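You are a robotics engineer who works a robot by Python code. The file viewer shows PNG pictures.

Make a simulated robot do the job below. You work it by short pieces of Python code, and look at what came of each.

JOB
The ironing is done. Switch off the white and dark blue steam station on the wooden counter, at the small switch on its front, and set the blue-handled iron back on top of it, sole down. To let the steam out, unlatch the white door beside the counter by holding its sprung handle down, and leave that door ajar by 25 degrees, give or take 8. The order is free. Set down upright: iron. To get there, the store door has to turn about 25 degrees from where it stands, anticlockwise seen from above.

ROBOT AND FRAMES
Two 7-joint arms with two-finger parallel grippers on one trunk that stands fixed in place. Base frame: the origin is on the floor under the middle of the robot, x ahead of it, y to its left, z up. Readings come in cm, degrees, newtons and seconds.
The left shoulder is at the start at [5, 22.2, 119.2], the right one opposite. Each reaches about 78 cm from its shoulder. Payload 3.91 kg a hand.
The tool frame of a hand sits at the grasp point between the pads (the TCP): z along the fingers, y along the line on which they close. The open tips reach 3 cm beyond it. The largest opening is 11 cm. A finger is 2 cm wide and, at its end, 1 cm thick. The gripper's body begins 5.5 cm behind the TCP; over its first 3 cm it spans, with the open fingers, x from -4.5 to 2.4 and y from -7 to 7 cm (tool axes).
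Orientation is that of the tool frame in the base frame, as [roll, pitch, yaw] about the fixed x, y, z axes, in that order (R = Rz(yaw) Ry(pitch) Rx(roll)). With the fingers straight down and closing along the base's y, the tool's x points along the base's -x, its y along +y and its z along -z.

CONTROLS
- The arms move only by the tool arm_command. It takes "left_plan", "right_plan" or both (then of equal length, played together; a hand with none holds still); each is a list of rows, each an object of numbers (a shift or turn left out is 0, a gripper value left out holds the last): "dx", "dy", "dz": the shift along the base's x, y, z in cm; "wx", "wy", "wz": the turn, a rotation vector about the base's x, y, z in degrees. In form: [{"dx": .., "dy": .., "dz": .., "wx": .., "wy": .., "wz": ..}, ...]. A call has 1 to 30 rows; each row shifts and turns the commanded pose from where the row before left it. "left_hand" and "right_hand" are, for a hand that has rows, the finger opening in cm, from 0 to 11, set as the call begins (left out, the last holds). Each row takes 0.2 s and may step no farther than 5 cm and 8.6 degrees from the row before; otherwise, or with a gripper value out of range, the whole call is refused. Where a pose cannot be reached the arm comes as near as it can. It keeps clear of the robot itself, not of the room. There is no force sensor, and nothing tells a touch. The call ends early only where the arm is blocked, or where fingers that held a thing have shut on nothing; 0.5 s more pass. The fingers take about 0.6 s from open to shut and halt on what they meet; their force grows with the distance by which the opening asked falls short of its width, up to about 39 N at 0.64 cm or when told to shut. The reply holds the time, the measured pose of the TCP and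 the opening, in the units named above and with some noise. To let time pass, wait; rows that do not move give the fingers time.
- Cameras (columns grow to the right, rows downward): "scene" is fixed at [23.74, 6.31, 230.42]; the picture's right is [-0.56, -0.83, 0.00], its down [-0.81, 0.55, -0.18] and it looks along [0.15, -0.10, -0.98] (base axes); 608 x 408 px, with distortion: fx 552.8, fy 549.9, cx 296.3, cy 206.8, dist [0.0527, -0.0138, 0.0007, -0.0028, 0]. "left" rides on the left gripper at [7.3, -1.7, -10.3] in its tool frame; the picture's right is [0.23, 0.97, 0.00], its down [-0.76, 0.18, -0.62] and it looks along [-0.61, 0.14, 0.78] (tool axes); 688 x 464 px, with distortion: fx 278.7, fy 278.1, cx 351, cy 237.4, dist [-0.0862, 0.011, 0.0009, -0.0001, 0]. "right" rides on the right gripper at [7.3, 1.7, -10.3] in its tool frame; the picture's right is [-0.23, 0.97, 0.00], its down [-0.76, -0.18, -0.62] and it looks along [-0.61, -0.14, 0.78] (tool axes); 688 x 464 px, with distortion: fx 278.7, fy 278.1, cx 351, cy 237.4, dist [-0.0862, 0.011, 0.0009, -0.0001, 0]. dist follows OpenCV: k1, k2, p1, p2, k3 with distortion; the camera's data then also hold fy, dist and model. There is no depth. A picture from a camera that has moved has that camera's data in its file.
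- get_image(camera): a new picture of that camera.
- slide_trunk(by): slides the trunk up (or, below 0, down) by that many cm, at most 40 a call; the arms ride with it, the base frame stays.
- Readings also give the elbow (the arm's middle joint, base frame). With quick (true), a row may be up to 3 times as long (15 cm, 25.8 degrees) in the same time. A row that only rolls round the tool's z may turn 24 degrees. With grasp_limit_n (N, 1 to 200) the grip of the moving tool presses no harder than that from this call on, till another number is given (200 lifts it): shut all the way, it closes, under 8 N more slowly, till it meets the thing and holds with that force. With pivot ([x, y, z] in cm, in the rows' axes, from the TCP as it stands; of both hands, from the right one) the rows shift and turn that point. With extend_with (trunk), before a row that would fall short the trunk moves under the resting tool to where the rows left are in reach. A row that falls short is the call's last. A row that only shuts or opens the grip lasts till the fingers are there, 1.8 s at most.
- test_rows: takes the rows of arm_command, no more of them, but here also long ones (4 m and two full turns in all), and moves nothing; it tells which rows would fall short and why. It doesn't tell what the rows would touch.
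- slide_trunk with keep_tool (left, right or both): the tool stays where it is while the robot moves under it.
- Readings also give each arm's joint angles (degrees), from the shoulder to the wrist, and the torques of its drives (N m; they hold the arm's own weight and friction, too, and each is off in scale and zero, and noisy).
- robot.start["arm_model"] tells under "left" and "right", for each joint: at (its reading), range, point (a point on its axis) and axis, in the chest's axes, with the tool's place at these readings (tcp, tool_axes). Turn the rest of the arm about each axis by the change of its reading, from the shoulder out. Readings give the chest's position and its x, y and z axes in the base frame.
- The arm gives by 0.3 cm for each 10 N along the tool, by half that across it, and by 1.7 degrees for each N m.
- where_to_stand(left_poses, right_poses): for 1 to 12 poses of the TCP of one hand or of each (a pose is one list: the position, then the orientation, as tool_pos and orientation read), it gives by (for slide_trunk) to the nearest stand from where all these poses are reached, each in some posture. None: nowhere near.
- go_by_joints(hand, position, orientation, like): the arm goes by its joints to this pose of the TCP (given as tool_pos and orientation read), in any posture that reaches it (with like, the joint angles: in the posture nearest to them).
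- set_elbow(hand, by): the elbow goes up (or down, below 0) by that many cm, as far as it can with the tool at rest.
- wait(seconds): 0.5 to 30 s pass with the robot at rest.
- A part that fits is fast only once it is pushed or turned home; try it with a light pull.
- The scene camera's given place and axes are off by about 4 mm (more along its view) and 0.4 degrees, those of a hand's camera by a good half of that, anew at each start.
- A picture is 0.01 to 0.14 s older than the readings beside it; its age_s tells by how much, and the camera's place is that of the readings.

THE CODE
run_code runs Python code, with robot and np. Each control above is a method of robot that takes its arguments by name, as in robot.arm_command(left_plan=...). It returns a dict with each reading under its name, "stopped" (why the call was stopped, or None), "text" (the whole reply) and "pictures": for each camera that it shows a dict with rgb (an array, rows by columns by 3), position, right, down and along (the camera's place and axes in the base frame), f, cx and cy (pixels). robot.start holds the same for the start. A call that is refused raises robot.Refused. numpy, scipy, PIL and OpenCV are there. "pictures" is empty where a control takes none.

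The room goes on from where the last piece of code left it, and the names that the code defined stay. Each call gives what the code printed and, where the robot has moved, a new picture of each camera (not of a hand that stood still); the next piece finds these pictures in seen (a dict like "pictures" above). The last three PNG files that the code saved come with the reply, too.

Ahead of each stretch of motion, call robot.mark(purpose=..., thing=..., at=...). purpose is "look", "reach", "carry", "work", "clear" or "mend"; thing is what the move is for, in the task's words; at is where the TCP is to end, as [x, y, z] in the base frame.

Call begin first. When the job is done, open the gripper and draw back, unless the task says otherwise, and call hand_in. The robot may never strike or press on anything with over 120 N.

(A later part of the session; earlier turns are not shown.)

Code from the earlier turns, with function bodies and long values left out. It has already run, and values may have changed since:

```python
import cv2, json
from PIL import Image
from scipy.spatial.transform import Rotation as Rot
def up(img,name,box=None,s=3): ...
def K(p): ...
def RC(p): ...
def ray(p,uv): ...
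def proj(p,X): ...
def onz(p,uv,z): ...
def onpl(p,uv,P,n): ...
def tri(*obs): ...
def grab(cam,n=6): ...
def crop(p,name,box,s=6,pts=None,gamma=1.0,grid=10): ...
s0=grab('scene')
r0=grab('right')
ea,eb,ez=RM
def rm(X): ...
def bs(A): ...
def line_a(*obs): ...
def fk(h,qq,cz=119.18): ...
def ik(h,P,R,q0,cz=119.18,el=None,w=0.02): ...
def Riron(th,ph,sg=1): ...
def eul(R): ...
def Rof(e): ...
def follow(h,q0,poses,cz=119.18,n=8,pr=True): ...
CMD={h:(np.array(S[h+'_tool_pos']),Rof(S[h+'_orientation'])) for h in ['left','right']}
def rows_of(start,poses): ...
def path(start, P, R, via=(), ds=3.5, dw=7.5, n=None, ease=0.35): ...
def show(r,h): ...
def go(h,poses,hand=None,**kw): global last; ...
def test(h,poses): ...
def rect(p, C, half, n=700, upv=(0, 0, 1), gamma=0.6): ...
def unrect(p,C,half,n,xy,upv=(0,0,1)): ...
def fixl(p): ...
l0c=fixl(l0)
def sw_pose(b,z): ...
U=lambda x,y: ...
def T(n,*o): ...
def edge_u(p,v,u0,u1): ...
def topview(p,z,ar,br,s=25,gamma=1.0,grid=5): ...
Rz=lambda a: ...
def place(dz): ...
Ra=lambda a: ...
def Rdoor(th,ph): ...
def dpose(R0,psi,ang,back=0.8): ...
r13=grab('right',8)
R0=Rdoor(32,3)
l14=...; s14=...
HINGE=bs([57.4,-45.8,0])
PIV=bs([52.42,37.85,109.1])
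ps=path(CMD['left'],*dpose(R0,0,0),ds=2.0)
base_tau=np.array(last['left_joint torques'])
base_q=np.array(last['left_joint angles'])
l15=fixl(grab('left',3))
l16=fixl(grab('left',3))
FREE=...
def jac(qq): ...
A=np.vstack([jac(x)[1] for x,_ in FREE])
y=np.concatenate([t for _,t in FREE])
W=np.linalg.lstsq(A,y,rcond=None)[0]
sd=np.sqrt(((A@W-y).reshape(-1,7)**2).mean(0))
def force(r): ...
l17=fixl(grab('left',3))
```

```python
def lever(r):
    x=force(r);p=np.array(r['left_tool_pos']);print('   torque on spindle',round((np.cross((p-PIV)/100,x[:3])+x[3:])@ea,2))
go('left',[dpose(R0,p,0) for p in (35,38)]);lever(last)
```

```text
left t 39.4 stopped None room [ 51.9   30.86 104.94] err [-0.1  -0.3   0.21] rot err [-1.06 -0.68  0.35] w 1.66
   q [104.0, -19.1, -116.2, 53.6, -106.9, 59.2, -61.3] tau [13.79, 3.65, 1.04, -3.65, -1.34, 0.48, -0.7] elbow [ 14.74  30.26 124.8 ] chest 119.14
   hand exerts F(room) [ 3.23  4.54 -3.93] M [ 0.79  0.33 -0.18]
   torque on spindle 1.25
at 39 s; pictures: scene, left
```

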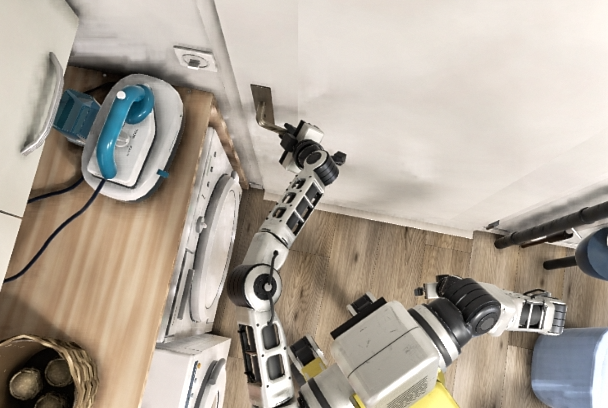

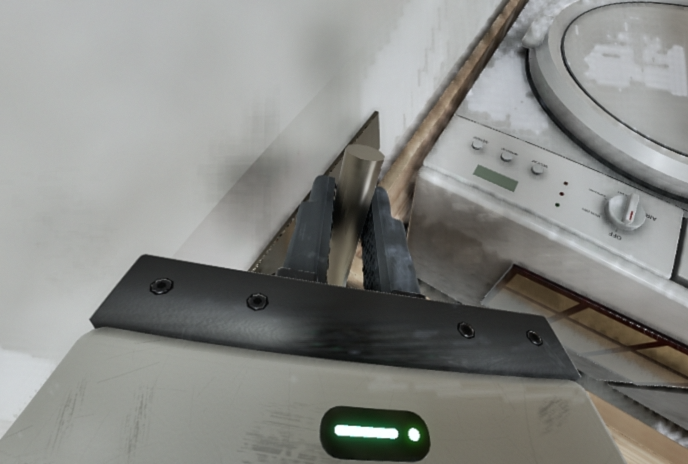

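```python
go('left',[dpose(R0,p,0) for p in (40.5,42.5)]);lever(last)
l18=fixl(grab('left',3))
up(np.hstack([l17['rgb'][60:320,180:500],l18['rgb'][60:320,180:500]]),'a.png',s=2.3)
```

```text
left t 40.3 stopped None room [ 52.01  31.27 104.27] err [ 0.02 -0.26  0.05] rot err [-0.66 -0.96  0.37] w 1.66
   q [101.9, -19.9, -116.0, 53.6, -113.8, 61.7, -59.8] tau [13.73, 4.45, 1.13, -3.58, -1.35, 0.66, -0.74] elbow [ 15.33  29.98 124.07] chest 119.21
   hand exerts F(room) [ 1.22  5.79 -3.72] M [ 0.69  0.19 -0.41]
   torque on spindle 1.21
at 40 s; pictures: scene, left, a.png
```

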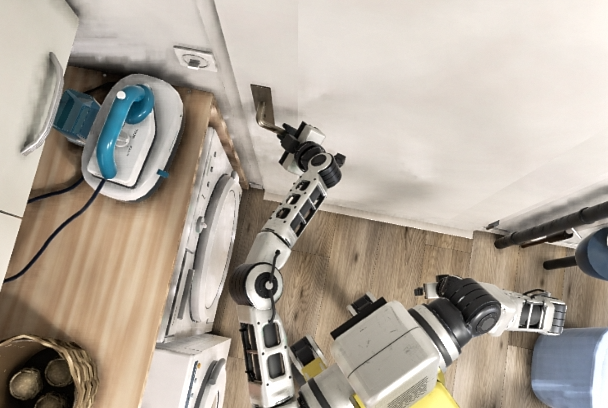

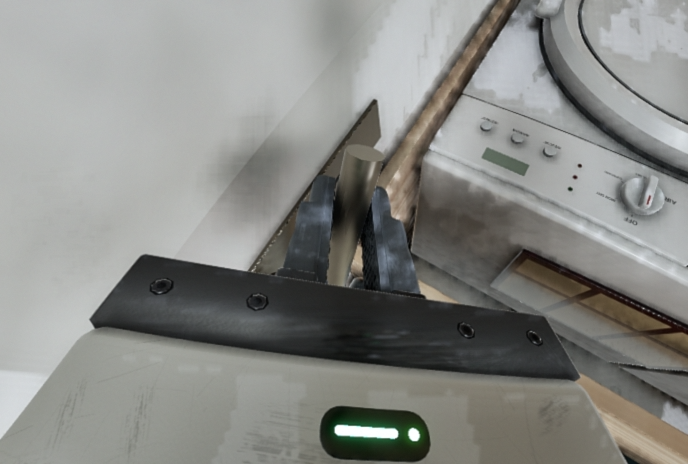

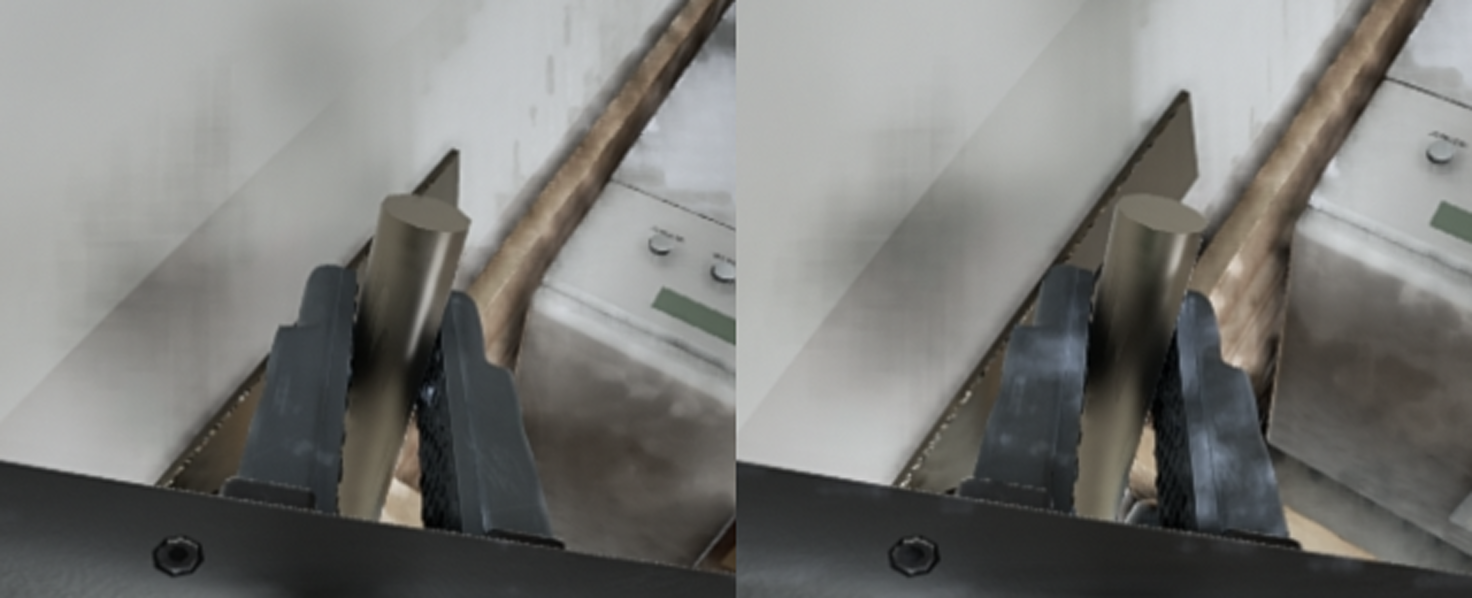

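```python
robot.mark(purpose='work',thing='white door',at=dpose(R0,0,25)[0].tolist())
go('left',[dpose(R0,44,0.1),dpose(R0,44,0.35),dpose(R0,44,0.65)]);lever(last)
```

```text
left t 41.1 stopped None room [ 51.21  31.32 104.33] err [ 0.09 -0.26  0.27] rot err [-0.85 -1.15  0.26] w 1.66
   q [100.7, -18.1, -113.5, 57.2, -118.9, 64.9, -57.8] tau [14.77, 5.09, 2.03, -2.91, -1.06, 0.99, -0.71] elbow [ 14.98  30.62 123.54] chest 119.21
   hand exerts F(room) [-6.05  6.04 -0.  ] M [ 0.21  0.   -0.93]
   torque on spindle 0.5
at 41 s; pictures: scene, left
```

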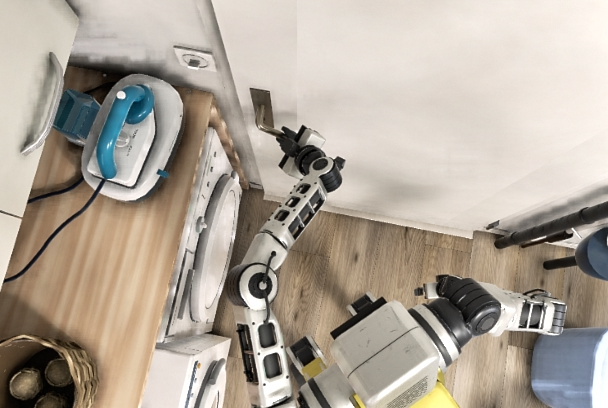

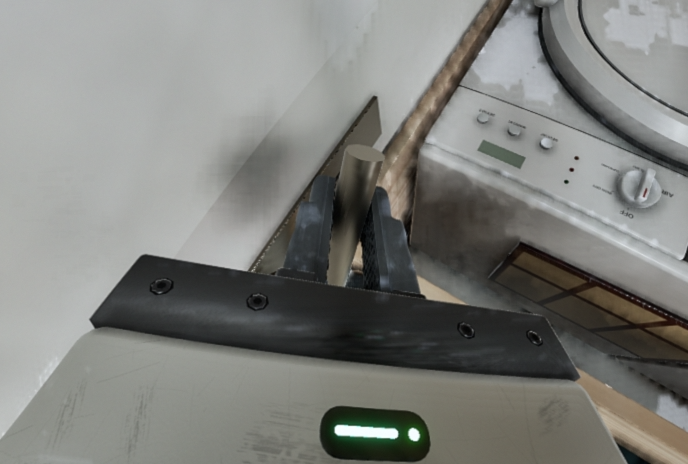

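```python
s19=grab('scene')
tpl=s14['rgb'][78:98,245:277];res=cv2.matchTemplate(s19['rgb'][68:112,235:287],tpl,cv2.TM_CCOEFF_NORMED);mv=np.array(cv2.minMaxLoc(res)[3])-10;print('plate moved px',mv)
if mv[1]>=3:
    go('left',[dpose(R0,44,a) for a in (1.0,1.5,2.1,2.9,3.8,4.7,5.5,6.0)]);lever(last)
```

```text
plate moved px [-1  4]
left t 43.1 stopped None room [ 44.    30.37 104.19] err [ 0.07 -0.3   0.13] rot err [-0.44 -1.2   0.41] w 1.66
   q [106.4, -10.0, -113.7, 80.8, -120.6, 75.5, -41.2] tau [13.39, 4.6, 1.71, -2.59, -0.81, 1.15, -0.67] elbow [ 12.42  34.25 126.59] chest 119.2
   hand exerts F(room) [-3.02  6.66 -2.29] M [ 0.4   0.1  -0.67]
   torque on spindle 0.89
at 43 s; pictures: scene, left
```

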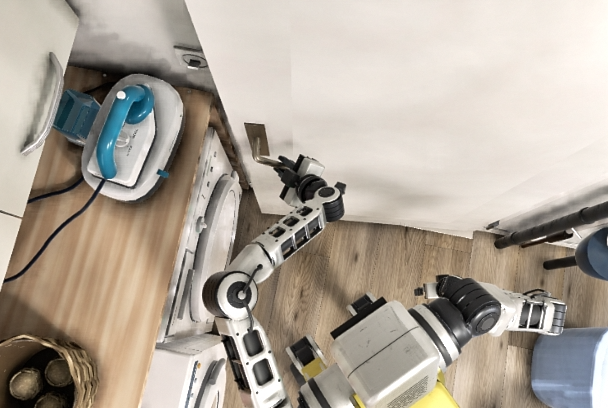

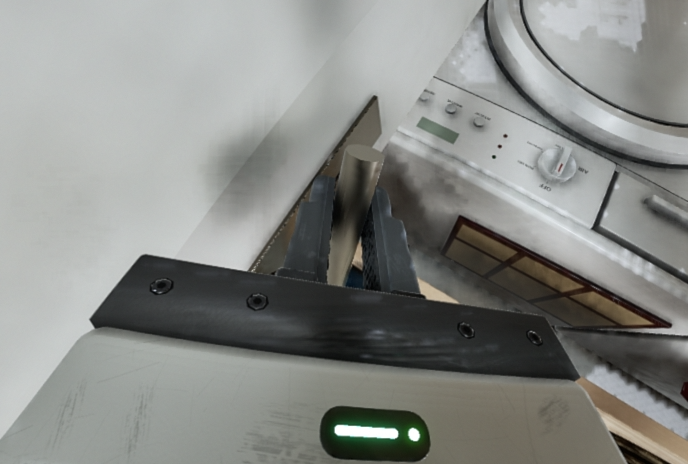

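```python
N=24;ts=np.linspace(0,1,N+1)[1:];angs=6+18.7*(ts-0.75*np.sin(2*np.pi*ts)/(2*np.pi))
sm=lambda x:(lambda y:y*y*(3-2*y))(np.clip(x,0,1))
ps=[dpose(R0,44*(1-sm((a-6.5)/10)),a) for a in angs]
t=test('left',ps+[dpose(R0,0,24.7,6)]);print(t)
if t.startswith('every'):
    go('left',ps);force(last)
    s20=grab('scene');up(s20['rgb'],'a.png',s=2.4)
```

```text
every row is in reach
left t 48.2 stopped None room [ 20.87  20.82 109.68] err [ 0.01  0.11 -0.1 ] rot err [ 0.1  -0.13 -0.  ] w 1.66
   q [112.2, 20.1, -89.1, 138.5, -102.3, 82.3, 10.8] tau [11.03, 0.07, 6.33, -1.98, -0.89, -0.1, 0.08] elbow [  0.54  43.85 130.17] chest 119.2
   hand exerts F(room) [-1.04 -3.44  4.98] M [ 0.32 -0.13  0.25]
at 48 s; pictures: scene, left, a.png
```

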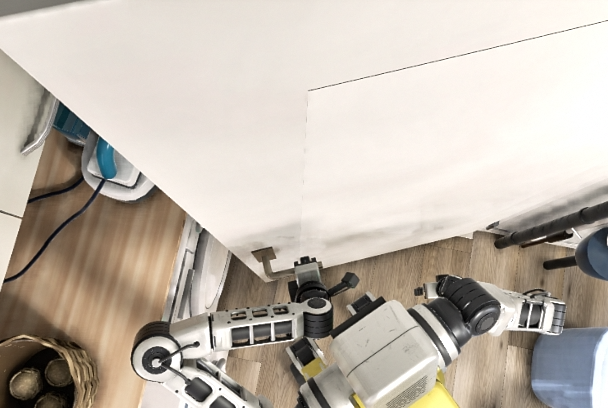

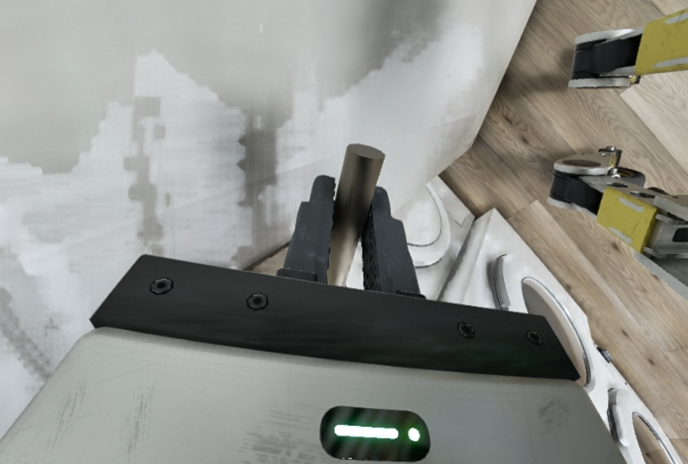

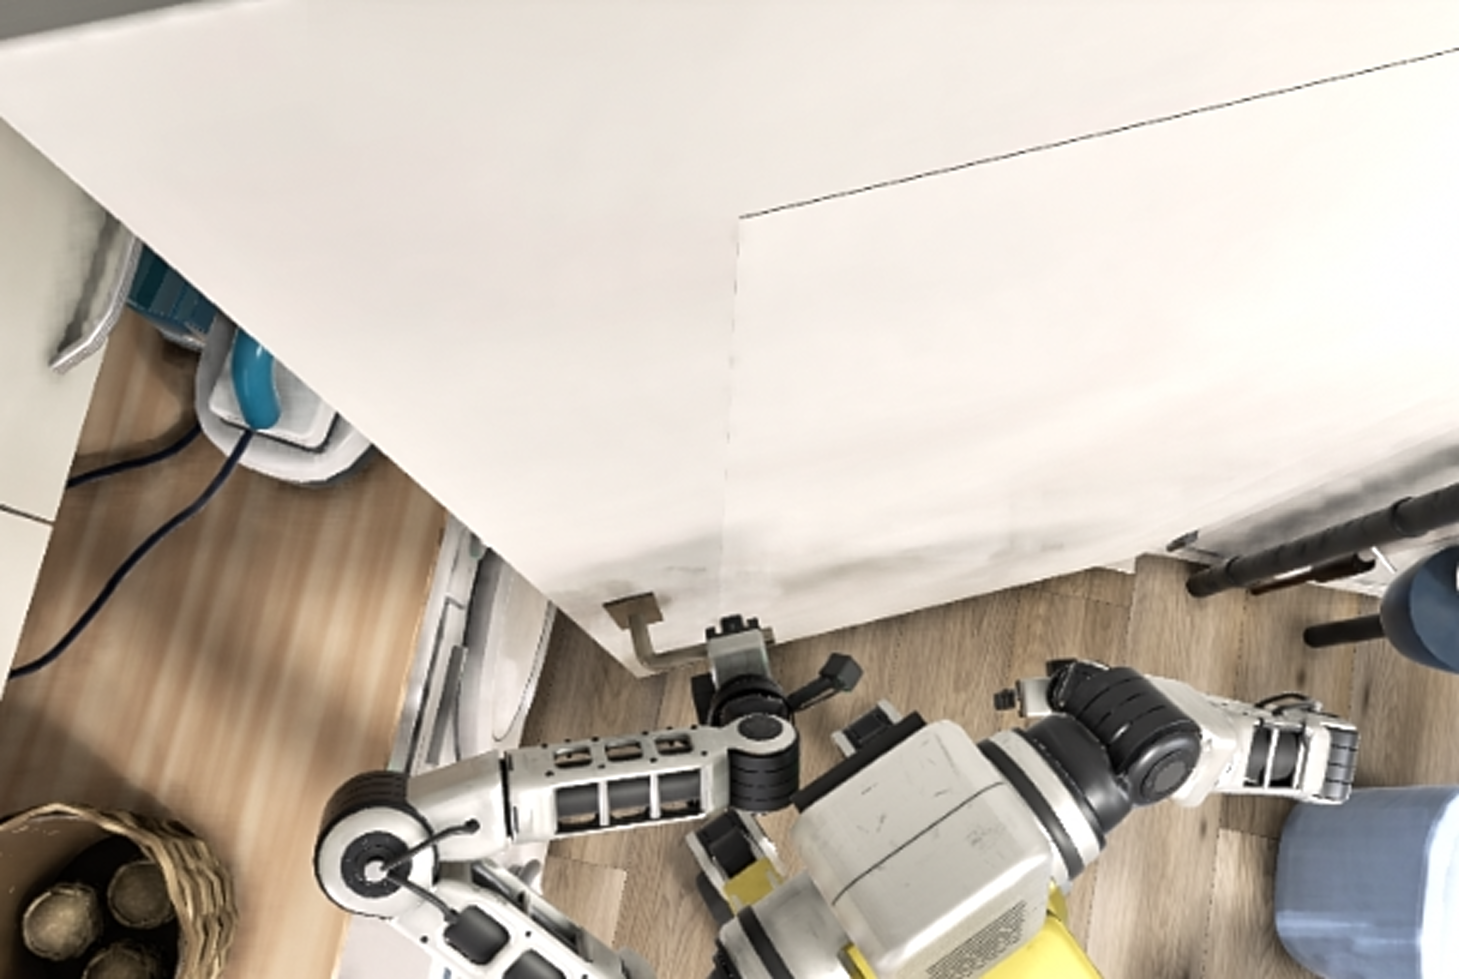

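```python
Pc,Rc=CMD['left']
Pe=np.array([25.5,8,130.])
ps=path(CMD['left'],Pe,Rc,via=[Pc-5*Rc[:,2],Pc-6*Rc[:,2]+[0,0,4]],ds=3,ease=0.6)
t=test('left',ps);print(len(ps),t,[(Rc.T@(p-Pc)).round(1) for p,_ in ps[:5]])
def door_angle(p):
    g=p['rgb'].astype(float);pts=[]
    for u in range(372,440,3):
        v0=int(266-(u-325)*0.236);c=g[v0-9:v0+9,u,2];pts.append(rm(onz(p,(u,v0-9+.5+np.argmin(np.diff(c))),1.5))[:2])
    pts=np.array(pts);k=np.polyfit(pts[:,1],pts[:,0],1)[0];m=pts.mean(0)-rm(HINGE)[:2]
    return round(np.degrees(np.arctan(-k)),1),round(np.degrees(np.arctan2(-m[0],m[1])),1)
v=rm(onz(s20,(308,90.5),180)-onz(s20,(606,20.5),180));print('panel line',np.degrees(np.arctan2(-v[0],v[1])),door_angle(s20))
if t.startswith('every'):
    robot.mark(purpose='clear',thing='handle of the white door',at=Pe.tolist())
    go('left',[CMD['left']],hand=4.0)
    go('left',ps)
    s21=grab('scene');print(door_angle(s21));up(s21['rgb'],'a.png',s=2.4)
```

```text
13 every row is in reach [array([ 0. , -0. , -0.5]), array([ 0. , -0. , -1.1]), array([-0. , -0.1, -2. ]), array([-0. , -0.3, -3.3]), array([-0.1, -0.6, -4.9])]
panel line 24.609335453382364 (np.float64(24.6), np.float64(24.0))
left t 48.8 stopped None room [ 20.8   20.7  109.76] err [-0.07 -0.01 -0.02] rot err [ 0.14 -0.23  0.  ] w 3.94
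   q [112.4, 20.2, -88.9, 138.7, -102.0, 82.3, 10.9] tau [9.75, 1.22, 4.58, -1.67, -0.54, -0.01, -0.05] elbow [  0.86  43.83 130.22] chest 119.2
left t 51.8 stopped None room [ 12.39  23.8  130.08] err [0.01 0.11 0.08] rot err [ 0.14 -0.23  0.  ] w 3.94
   q [129.5, 36.3, -59.7, 124.4, -62.6, 100.4, -11.5] tau [7.8, -0.89, 2.85, -4.44, -0.5, -0.08, 0.03] elbow [-10.19  44.06 135.5 ] chest 119.18
(np.float64(24.6), np.float64(24.0))
at 52 s; pictures: scene, left, a.png
```

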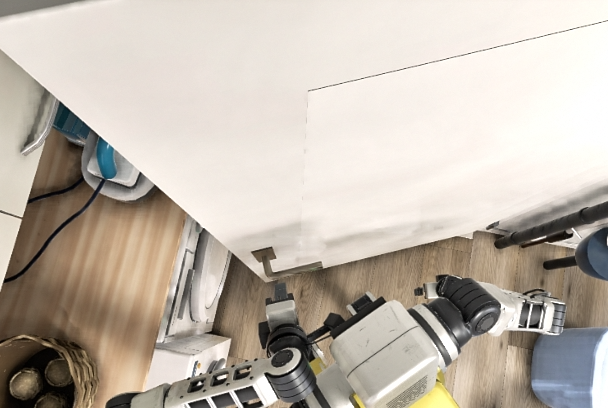

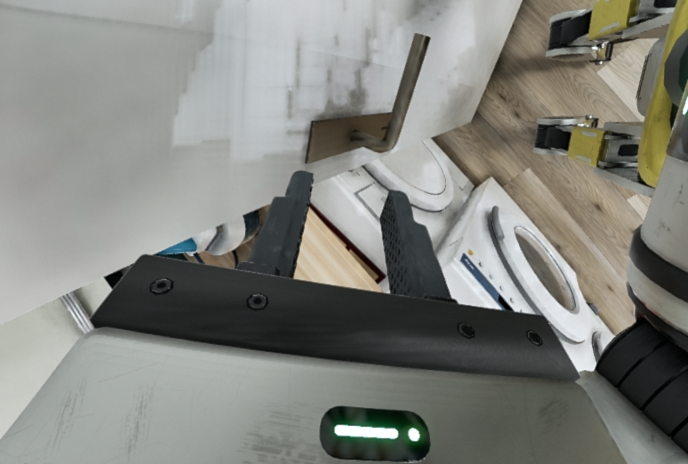

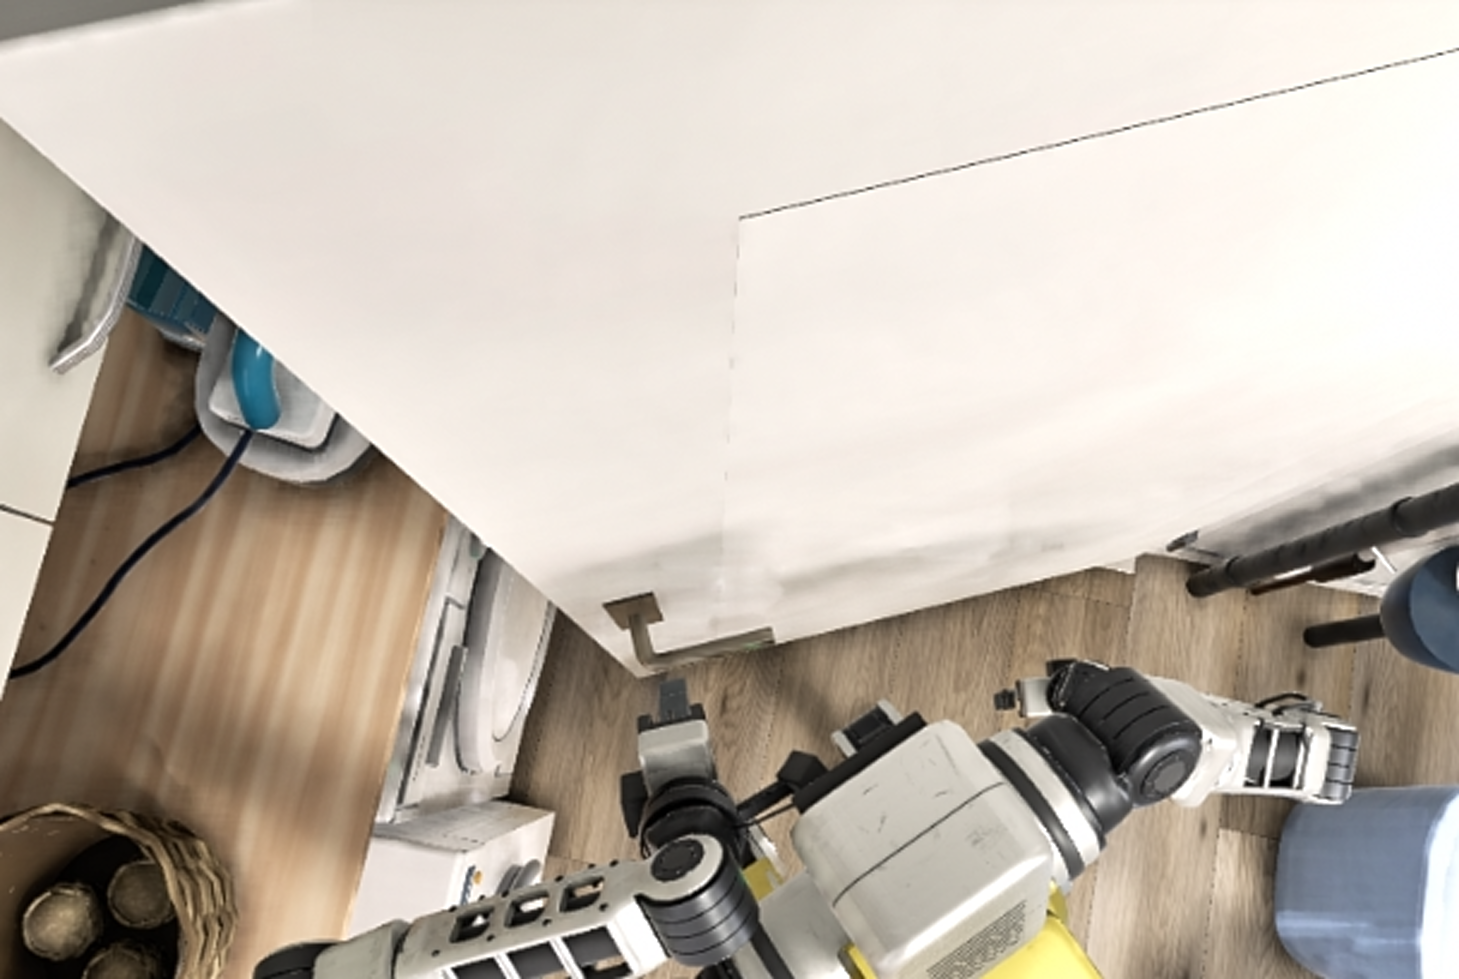

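```python
robot.wait(seconds=2)
s22=grab('scene');l22=fixl(grab('left'));print(door_angle(s22))
Image.fromarray(rect(l22,bs([36,57,112]),12,600,gamma=0.9)).save('a.png')
up(np.hstack([s0['rgb'][130:408,0:200],s14['rgb'][130:408,0:200],s22['rgb'][130:408,0:200]]),'b.png',s=2.4)
```

```text
(np.float64(24.6), np.float64(24.0))
at 54 s; pictures: scene, a.png, b.png
```

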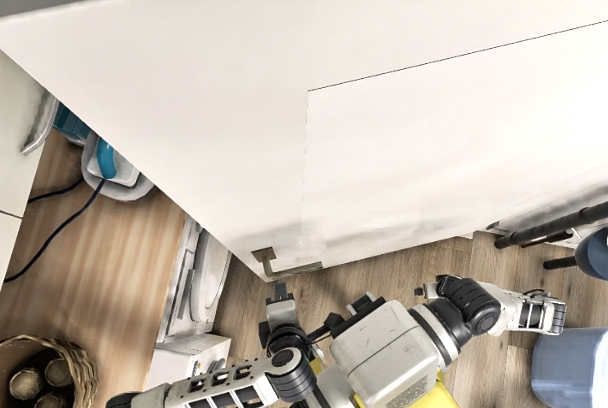

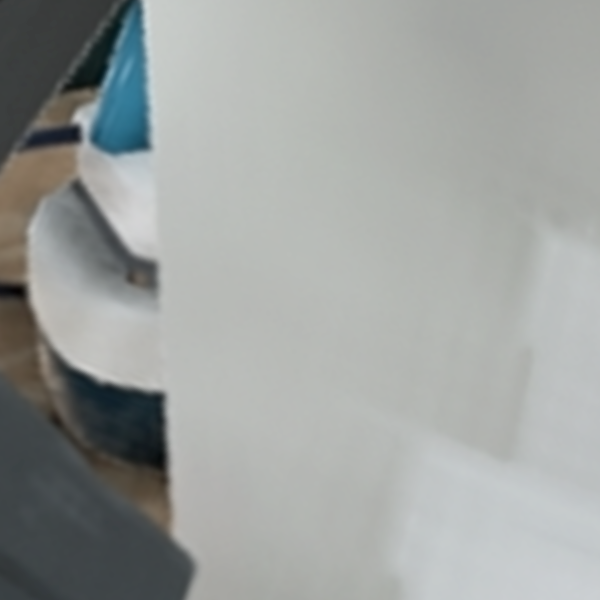

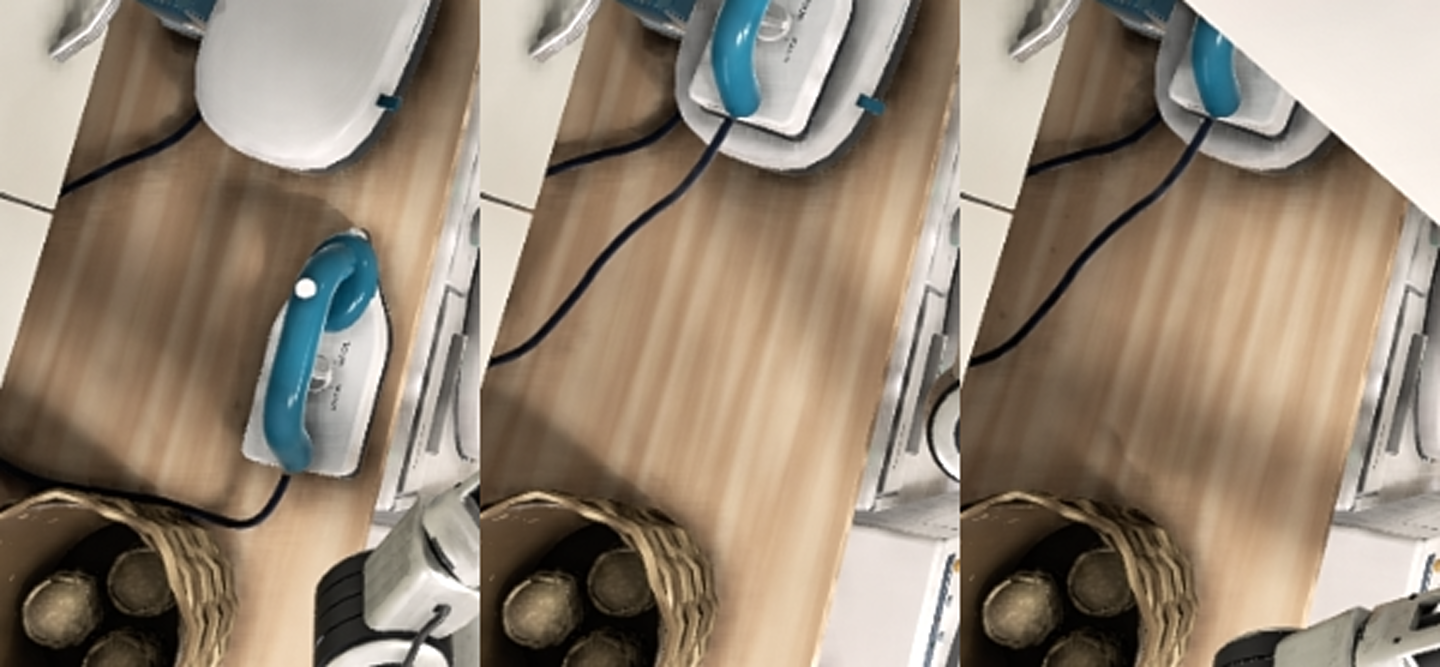

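Request:
hand_in()

```text
Handed in.
```

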